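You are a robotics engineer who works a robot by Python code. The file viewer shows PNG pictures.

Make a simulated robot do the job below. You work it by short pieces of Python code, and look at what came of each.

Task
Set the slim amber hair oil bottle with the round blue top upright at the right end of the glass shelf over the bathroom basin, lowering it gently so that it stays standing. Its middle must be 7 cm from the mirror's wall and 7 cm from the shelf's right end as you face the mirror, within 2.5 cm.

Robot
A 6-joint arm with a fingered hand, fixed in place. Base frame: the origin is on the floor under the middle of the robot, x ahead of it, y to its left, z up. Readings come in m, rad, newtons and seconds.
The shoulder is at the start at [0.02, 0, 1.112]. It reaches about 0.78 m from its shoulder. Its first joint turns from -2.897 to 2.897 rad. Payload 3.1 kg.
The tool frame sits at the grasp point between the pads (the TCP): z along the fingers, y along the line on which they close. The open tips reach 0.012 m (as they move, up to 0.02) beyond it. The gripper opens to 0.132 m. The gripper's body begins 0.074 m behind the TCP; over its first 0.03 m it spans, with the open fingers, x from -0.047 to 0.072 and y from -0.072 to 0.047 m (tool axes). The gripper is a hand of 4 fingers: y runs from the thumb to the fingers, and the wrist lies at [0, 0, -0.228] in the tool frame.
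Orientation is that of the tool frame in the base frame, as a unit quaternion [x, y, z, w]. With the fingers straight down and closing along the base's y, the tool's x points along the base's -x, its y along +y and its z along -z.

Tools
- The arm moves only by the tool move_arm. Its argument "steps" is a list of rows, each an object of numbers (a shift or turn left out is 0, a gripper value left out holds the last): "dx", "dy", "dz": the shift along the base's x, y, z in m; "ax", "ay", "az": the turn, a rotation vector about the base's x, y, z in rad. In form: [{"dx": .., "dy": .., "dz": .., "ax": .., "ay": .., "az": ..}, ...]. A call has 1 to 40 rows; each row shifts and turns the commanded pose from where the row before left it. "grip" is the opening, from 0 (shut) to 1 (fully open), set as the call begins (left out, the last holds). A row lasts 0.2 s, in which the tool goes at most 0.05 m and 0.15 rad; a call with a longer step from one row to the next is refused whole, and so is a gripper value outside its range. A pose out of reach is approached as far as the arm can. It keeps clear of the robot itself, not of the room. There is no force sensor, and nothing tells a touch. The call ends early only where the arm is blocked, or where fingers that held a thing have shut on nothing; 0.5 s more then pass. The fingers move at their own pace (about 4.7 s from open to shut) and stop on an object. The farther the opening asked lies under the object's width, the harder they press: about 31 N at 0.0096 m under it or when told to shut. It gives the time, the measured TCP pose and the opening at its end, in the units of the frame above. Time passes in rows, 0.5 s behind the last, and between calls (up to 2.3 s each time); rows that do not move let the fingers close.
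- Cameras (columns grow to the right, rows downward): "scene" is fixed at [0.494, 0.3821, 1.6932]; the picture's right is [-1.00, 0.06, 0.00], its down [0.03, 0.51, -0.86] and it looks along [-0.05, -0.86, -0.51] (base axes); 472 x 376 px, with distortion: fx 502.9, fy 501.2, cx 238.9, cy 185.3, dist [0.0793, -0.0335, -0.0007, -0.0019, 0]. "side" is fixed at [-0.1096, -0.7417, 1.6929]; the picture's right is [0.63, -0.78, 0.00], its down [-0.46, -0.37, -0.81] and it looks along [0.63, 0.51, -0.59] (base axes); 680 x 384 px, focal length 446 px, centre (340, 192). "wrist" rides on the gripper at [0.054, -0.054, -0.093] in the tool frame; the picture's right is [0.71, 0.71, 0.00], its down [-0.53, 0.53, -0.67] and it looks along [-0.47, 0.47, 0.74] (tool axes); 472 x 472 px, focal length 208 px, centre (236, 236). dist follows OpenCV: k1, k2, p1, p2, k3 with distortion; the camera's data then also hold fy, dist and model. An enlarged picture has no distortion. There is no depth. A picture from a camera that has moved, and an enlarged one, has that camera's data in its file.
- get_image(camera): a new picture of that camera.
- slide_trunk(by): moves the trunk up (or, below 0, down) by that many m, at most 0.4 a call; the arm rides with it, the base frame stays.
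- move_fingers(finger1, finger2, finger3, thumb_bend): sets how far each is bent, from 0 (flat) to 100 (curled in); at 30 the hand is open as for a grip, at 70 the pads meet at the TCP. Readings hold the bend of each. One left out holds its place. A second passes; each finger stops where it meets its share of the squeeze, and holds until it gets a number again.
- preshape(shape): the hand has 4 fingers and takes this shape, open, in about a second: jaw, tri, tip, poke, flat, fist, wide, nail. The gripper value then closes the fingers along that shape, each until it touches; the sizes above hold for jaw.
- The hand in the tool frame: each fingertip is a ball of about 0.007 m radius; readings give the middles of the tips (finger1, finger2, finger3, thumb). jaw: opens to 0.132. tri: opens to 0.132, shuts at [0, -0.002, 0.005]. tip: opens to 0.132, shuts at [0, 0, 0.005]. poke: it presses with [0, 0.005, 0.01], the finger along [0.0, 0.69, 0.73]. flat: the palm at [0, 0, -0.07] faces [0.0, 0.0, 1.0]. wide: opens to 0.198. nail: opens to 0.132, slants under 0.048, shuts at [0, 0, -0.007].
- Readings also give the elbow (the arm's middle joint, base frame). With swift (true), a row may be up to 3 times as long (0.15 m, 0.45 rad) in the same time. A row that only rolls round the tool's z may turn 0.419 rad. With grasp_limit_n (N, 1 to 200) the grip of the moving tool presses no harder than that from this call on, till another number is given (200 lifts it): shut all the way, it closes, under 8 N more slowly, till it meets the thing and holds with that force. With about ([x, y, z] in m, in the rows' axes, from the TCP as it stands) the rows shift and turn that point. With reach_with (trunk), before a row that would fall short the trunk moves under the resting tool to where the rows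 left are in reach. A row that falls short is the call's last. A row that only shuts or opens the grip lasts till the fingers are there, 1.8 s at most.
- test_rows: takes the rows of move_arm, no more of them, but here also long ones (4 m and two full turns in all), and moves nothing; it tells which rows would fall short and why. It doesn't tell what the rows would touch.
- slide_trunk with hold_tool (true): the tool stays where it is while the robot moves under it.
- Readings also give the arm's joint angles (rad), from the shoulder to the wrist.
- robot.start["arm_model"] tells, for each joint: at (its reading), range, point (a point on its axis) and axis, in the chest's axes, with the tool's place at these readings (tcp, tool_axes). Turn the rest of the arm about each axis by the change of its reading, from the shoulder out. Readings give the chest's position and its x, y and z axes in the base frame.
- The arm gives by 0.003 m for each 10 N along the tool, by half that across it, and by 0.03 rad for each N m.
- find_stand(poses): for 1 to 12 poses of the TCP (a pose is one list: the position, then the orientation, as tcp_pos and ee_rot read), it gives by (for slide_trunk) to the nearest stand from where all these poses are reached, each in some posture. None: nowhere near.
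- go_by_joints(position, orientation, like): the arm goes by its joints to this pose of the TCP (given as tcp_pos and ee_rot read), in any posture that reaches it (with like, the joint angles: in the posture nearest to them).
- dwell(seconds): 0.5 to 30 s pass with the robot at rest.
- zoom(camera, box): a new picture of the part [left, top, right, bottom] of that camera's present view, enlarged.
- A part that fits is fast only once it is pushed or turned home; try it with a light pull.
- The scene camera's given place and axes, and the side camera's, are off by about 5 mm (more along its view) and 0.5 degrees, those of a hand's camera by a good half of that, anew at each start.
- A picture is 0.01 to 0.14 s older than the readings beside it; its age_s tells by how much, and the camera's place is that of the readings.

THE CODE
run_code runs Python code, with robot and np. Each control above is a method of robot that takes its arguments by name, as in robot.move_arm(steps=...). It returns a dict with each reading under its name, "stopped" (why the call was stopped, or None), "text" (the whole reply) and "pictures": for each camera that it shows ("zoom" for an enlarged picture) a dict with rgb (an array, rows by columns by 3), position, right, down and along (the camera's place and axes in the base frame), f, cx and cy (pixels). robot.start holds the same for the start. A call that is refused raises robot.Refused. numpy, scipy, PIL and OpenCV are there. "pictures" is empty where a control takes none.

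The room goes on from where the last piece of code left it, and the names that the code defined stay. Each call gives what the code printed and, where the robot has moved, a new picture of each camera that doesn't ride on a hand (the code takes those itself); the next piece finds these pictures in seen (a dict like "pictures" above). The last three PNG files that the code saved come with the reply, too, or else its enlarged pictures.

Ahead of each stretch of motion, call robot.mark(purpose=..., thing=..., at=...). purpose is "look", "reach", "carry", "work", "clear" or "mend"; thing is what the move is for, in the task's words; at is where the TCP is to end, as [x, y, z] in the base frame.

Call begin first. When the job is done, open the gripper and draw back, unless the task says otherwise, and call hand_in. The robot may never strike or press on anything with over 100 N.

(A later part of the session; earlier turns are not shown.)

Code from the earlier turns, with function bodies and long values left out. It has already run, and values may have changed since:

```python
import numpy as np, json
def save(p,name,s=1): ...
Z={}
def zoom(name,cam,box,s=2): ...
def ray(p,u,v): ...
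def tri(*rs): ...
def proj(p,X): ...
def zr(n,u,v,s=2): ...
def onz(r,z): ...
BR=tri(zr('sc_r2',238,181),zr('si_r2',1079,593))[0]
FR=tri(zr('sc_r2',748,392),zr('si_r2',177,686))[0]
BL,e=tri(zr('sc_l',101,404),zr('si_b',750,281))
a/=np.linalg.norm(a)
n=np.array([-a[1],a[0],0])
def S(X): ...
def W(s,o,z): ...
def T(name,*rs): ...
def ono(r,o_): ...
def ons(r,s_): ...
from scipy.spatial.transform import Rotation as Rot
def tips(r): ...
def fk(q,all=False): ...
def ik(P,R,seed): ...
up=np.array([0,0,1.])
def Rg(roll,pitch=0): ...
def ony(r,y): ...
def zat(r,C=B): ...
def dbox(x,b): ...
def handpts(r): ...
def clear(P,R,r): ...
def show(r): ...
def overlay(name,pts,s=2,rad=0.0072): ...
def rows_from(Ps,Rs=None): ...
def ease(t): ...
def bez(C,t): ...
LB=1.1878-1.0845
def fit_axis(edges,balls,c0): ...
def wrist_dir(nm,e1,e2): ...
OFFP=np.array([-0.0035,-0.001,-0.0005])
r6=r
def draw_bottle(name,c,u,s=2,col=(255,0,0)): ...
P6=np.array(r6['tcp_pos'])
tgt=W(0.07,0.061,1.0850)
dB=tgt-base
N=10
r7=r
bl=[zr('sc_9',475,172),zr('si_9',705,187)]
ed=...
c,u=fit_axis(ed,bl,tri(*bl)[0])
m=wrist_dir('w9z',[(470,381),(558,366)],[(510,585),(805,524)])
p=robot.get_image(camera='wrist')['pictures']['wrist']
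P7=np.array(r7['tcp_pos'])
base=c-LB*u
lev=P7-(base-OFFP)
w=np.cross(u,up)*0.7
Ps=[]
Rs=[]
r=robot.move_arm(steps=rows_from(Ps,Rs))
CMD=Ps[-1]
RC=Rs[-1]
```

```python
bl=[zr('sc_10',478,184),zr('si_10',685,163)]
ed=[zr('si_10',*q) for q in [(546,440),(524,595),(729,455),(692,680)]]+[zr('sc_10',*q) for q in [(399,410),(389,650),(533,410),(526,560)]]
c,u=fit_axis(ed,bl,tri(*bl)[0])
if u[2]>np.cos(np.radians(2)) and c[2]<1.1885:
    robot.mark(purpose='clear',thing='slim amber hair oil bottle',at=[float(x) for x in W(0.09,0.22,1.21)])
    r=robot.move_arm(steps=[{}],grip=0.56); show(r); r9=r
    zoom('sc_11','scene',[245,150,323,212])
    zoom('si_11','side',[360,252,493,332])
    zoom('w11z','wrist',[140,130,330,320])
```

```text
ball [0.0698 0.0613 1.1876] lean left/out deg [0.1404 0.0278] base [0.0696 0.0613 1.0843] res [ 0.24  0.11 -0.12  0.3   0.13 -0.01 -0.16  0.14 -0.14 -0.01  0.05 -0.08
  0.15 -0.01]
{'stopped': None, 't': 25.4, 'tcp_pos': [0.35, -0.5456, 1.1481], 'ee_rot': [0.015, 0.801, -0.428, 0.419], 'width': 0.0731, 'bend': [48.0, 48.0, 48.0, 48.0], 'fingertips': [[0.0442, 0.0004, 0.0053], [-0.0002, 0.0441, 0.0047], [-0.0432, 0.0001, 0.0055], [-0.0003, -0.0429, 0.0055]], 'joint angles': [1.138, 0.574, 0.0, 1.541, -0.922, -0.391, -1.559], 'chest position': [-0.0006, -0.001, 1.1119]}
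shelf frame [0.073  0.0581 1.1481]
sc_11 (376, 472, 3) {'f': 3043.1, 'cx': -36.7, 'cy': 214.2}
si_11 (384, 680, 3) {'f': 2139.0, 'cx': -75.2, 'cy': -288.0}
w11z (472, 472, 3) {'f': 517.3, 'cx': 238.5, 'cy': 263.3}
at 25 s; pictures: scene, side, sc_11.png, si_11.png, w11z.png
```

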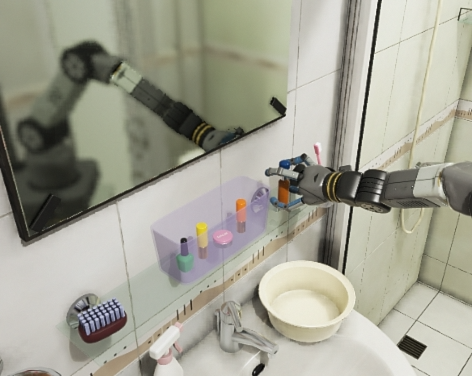

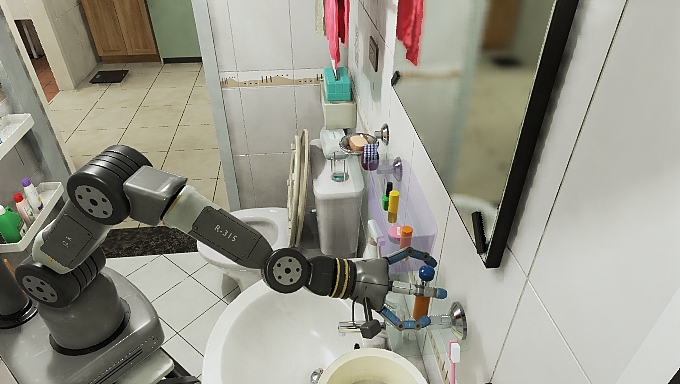

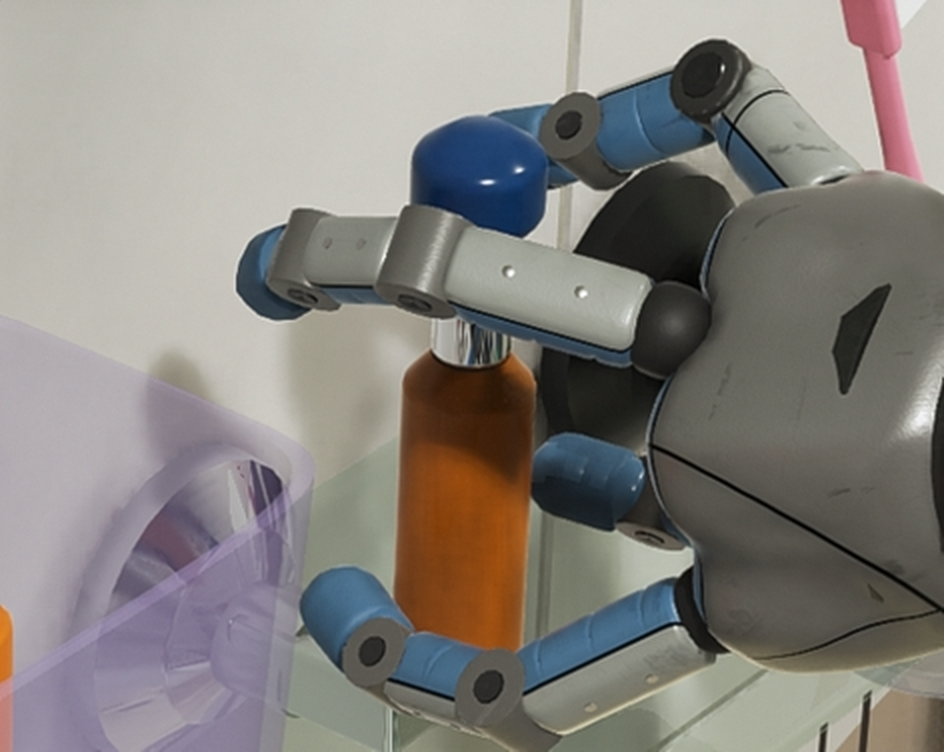

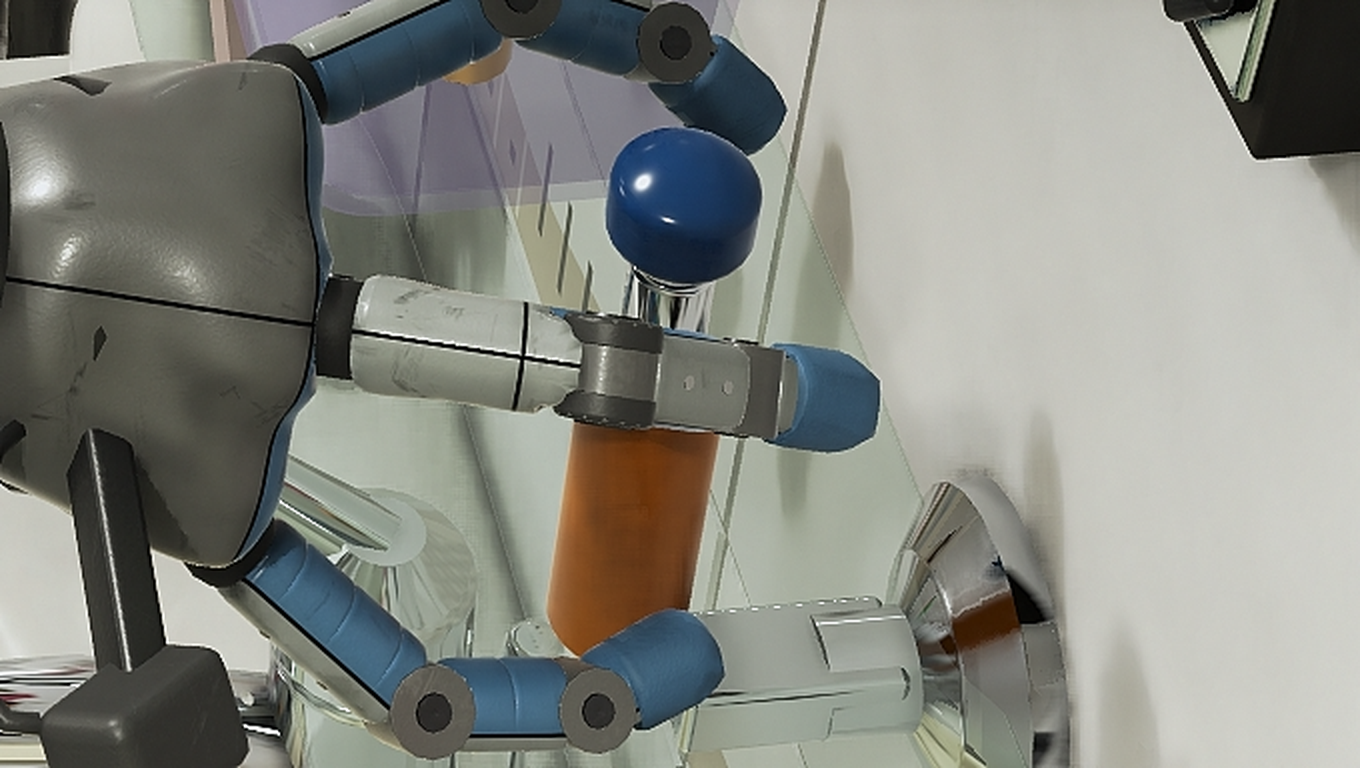

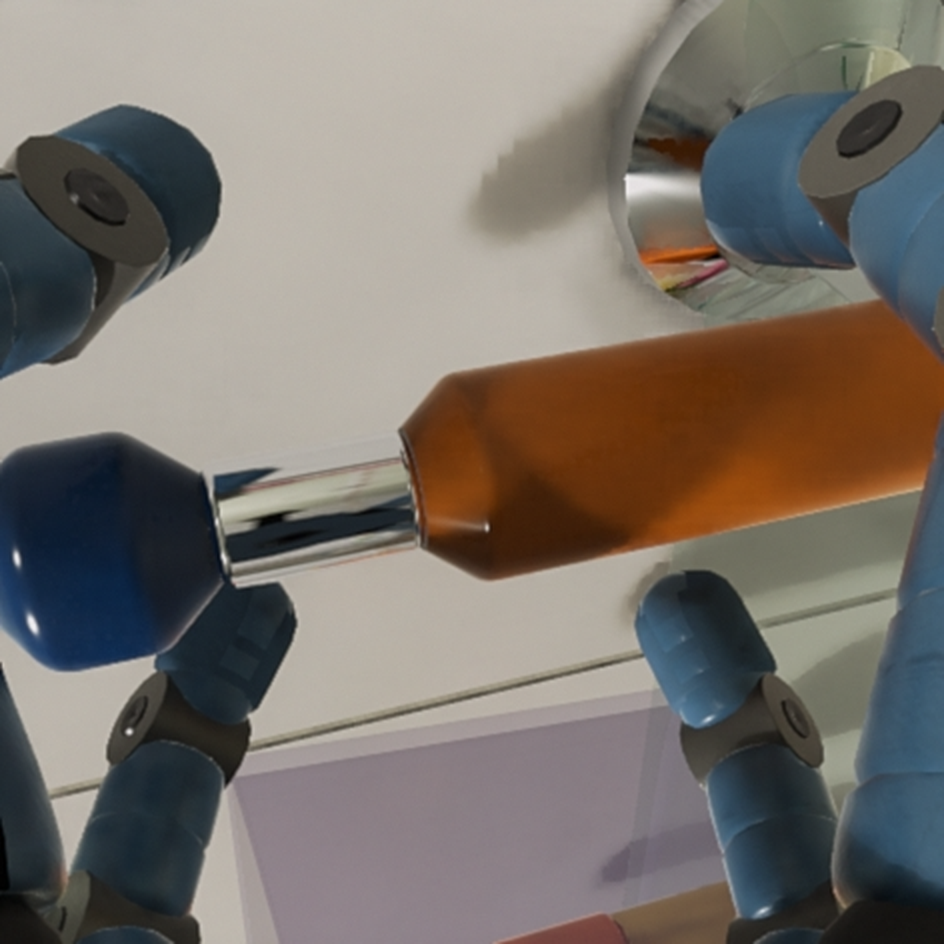

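```python
D=-0.15*RC[:,2]
Ps=[CMD+D*ease(t) for t in np.linspace(0,1,11)]
q=np.array(r9['joint angles'])
for i,P in enumerate(Ps):
    q,e=ik(P,RC,q); cl=clear(P+OFFP,RC,min(0.073,0.044+0.014*(0.2*i+0.25))); print(S(P),{k:round(float(cl[k]),3) for k in('shelf','tray','cup')},q[3:])
rows=rows_from(Ps); t=robot.test_rows(steps=rows)['text']; print(t)
if 'every row is in reach' in t:
    robot.mark(purpose='clear',thing='slim amber hair oil bottle',at=[float(x) for x in Ps[-1]])
    r=robot.move_arm(steps=rows,grip=1.0); show(r)
    zoom('sc_12','scene',[250,150,335,218])
    zoom('si_12','side',[370,255,500,360])
    zoom('sc_all','scene',[50,130,350,370])
```

```text
[0.0718 0.0584 1.1484] {'shelf': 0.019, 'tray': 0.04, 'cup': 0.008} [ 1.5443 -0.9098 -0.3931 -1.5725]
[0.072  0.0625 1.1495] {'shelf': 0.019, 'tray': 0.039, 'cup': 0.012} [ 1.565  -0.9043 -0.3987 -1.5802]
[0.0724 0.0734 1.1527] {'shelf': 0.02, 'tray': 0.037, 'cup': 0.023} [ 1.6192 -0.8928 -0.4133 -1.5976]
[0.0729 0.0895 1.1574] {'shelf': 0.023, 'tray': 0.037, 'cup': 0.035} [ 1.695  -0.8843 -0.4334 -1.6149]
[0.0736 0.1091 1.1632] {'shelf': 0.027, 'tray': 0.038, 'cup': 0.034} [ 1.7811 -0.8852 -0.4556 -1.6247]
[0.0744 0.1304 1.1694] {'shelf': 0.035, 'tray': 0.043, 'cup': 0.035} [ 1.8683 -0.8985 -0.4774 -1.6235]
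[0.0752 0.1517 1.1756] {'shelf': 0.05, 'tray': 0.054, 'cup': 0.036} [ 1.9493 -0.9233 -0.4971 -1.6109]
[0.0759 0.1713 1.1813] {'shelf': 0.067, 'tray': 0.069, 'cup': 0.044} [ 2.0185 -0.9559 -0.514  -1.5898]
[0.0764 0.1874 1.186 ] {'shelf': 0.082, 'tray': 0.082, 'cup': 0.055} [ 2.072  -0.9897 -0.5275 -1.5657]
[0.0768 0.1983 1.1892] {'shelf': 0.092, 'tray': 0.092, 'cup': 0.064} [ 2.1065 -1.0162 -0.5367 -1.5458]
[0.077  0.2023 1.1904] {'shelf': 0.096, 'tray': 0.096, 'cup': 0.068} [ 2.1189 -1.0267 -0.5401 -1.5378]
every row is in reach
fingertips at the last pose, as now bent (base frame): [[0.225, -0.46, 1.159], [0.271, -0.417, 1.16], [0.282, -0.431, 1.219], [0.237, -0.472, 1.218]]
{'stopped': None, 't': 28.3, 'tcp_pos': [0.2501, -0.4422, 1.1905], 'ee_rot': [0.015, 0.801, -0.428, 0.419], 'width': 0.1314, 'bend': [30.0, 30.0, 30.0, 30.0], 'fingertips': [[0.0733, 0.0001, 0.0055], [-0.0007, 0.0729, 0.0047], [-0.0734, 0.0005, 0.0051], [0.0001, -0.0733, 0.005]], 'joint angles': [1.293, 0.073, 0.0, 2.11, -1.038, -0.538, -1.524], 'chest position': [-0.0009, -0.0006, 1.1119]}
shelf frame [0.0763 0.2019 1.1905]
sc_12 (376, 472, 3) {'f': 2773.3, 'cx': -59.3, 'cy': 195.2}
si_12 (384, 680, 3) {'f': 1629.7, 'cx': -7.4, 'cy': -230.4}
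sc_all (376, 472, 3) {'f': 792.1, 'cx': 295.5, 'cy': 87.2}
at 28 s; pictures: scene, side, sc_12.png, si_12.png, sc_all.png
```

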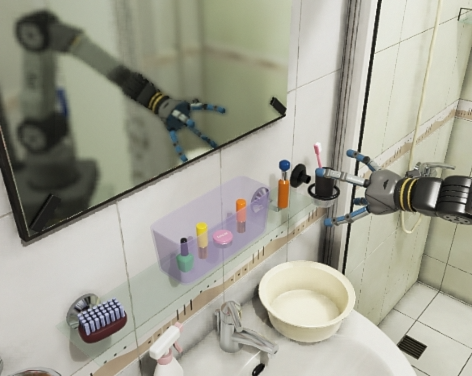

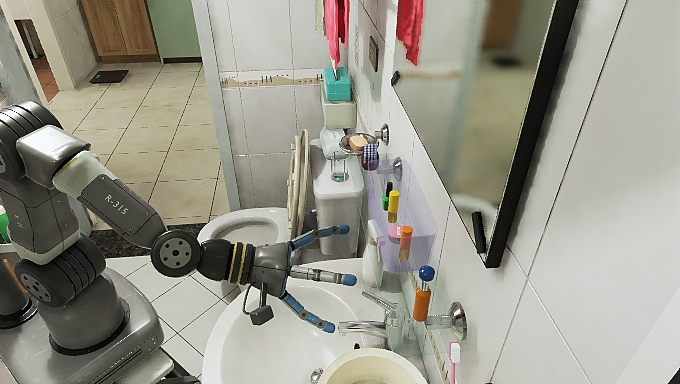

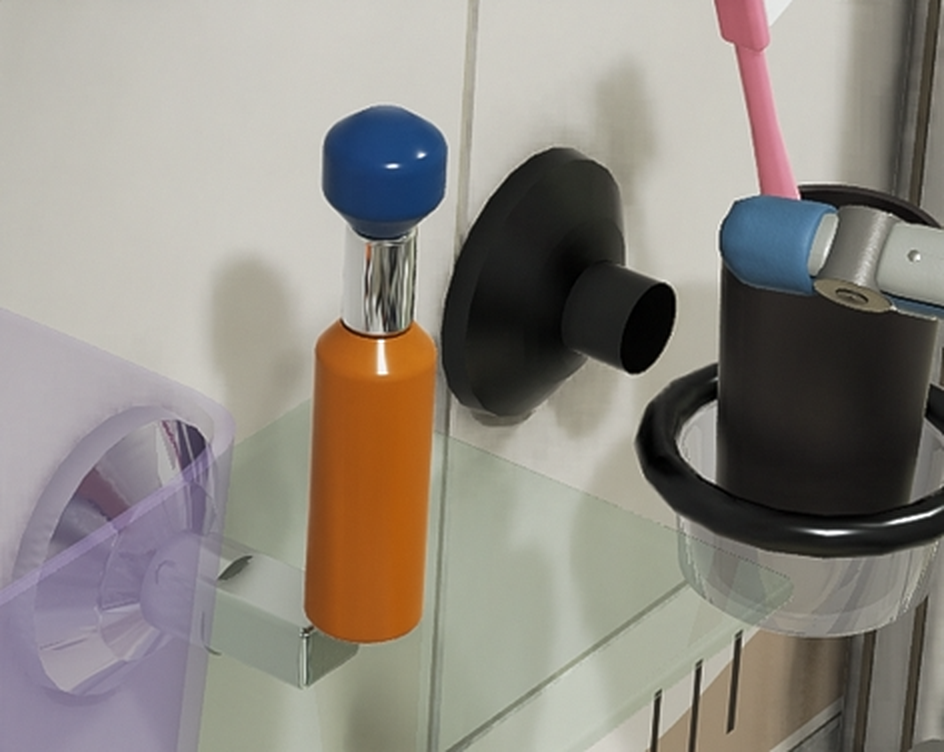

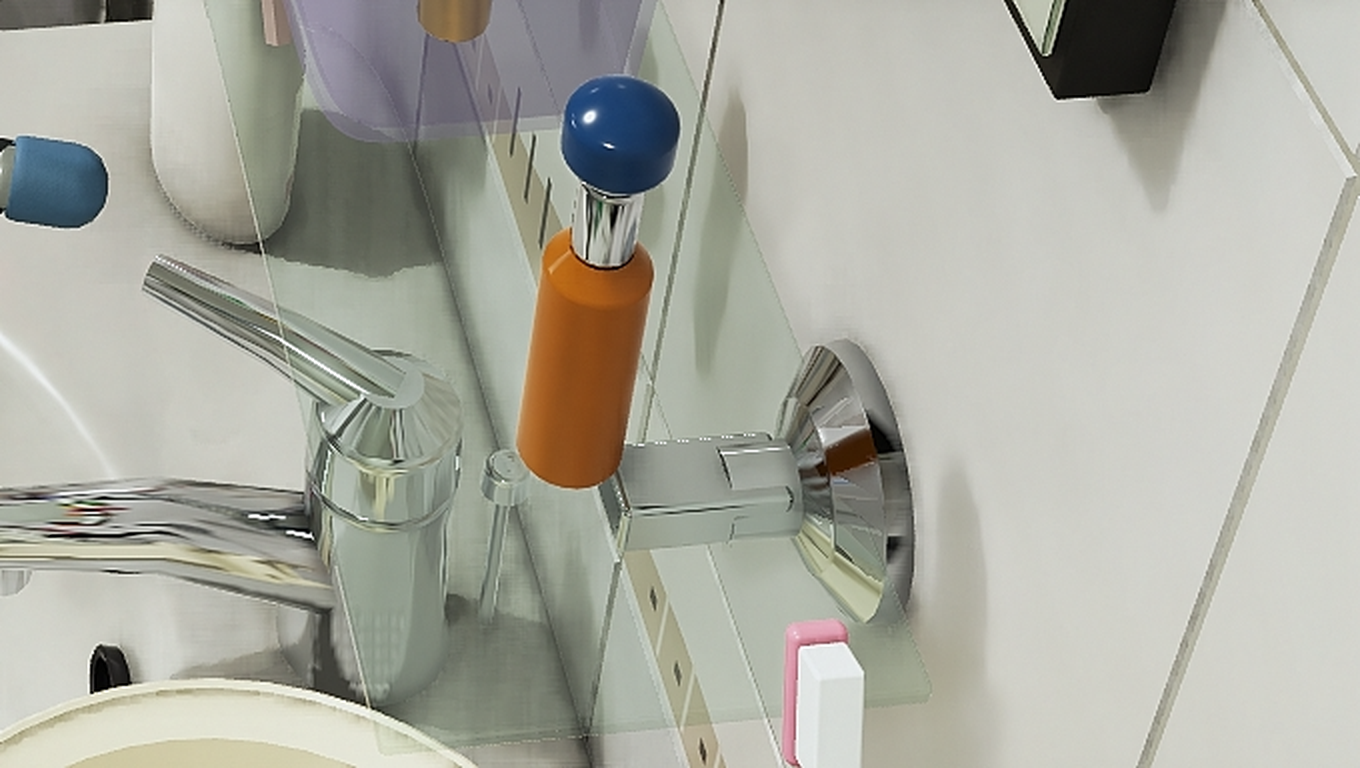

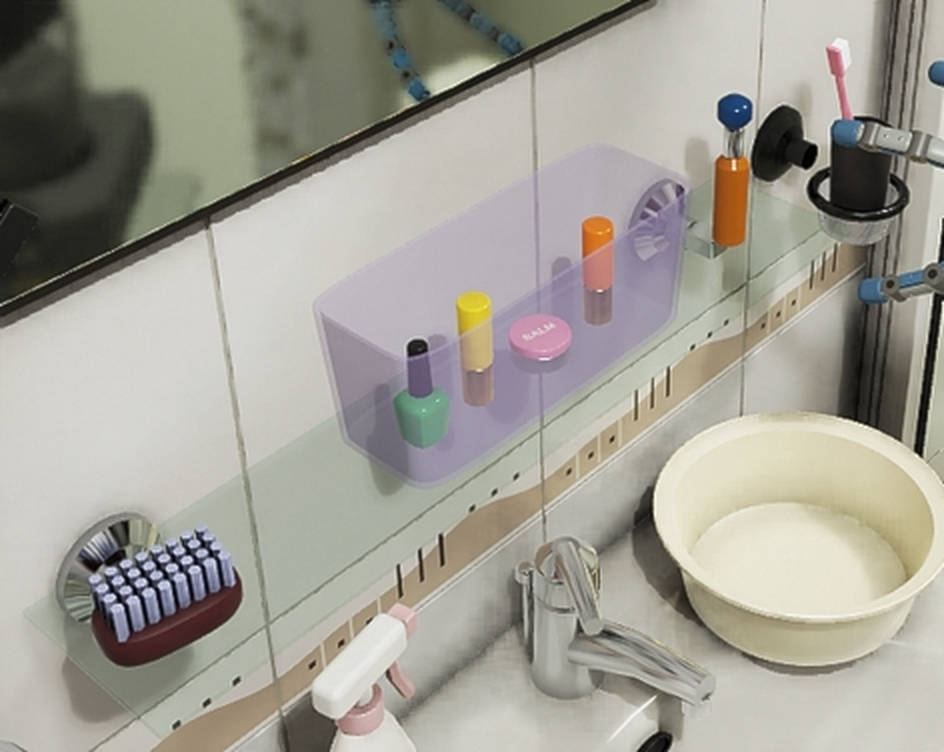

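```python
bl=[zr('sc_12',385,168),zr('si_12',621,135)]
ed=[zr('si_12',*q) for q in [(540,280),(518,435),(652,290),(621,455)]]+[zr('sc_12',*q) for q in [(314,370),(305,600),(435,370),(423,605)]]
c,u=fit_axis(ed,bl,tri(*bl)[0]); mid=S(c-0.047*u)
print('from right end',mid[0],'from wall',mid[1]+0.009)
```

```text
ball [0.0698 0.0614 1.1877] lean left/out deg [ 0.2187 -0.1374] base [0.0694 0.0616 1.0844] res [ 0.07 -0.25 -0.   -0.22 -0.05 -0.15 -0.22 -0.06  0.    0.04 -0.08 -0.02
 -0.01 -0.02]
from right end 0.0695993645449953 from wall 0.07047161443909
at 28 s; pictures: none, as the robot has not moved
```

Request:
hand_in()

```text
Handed in.
```

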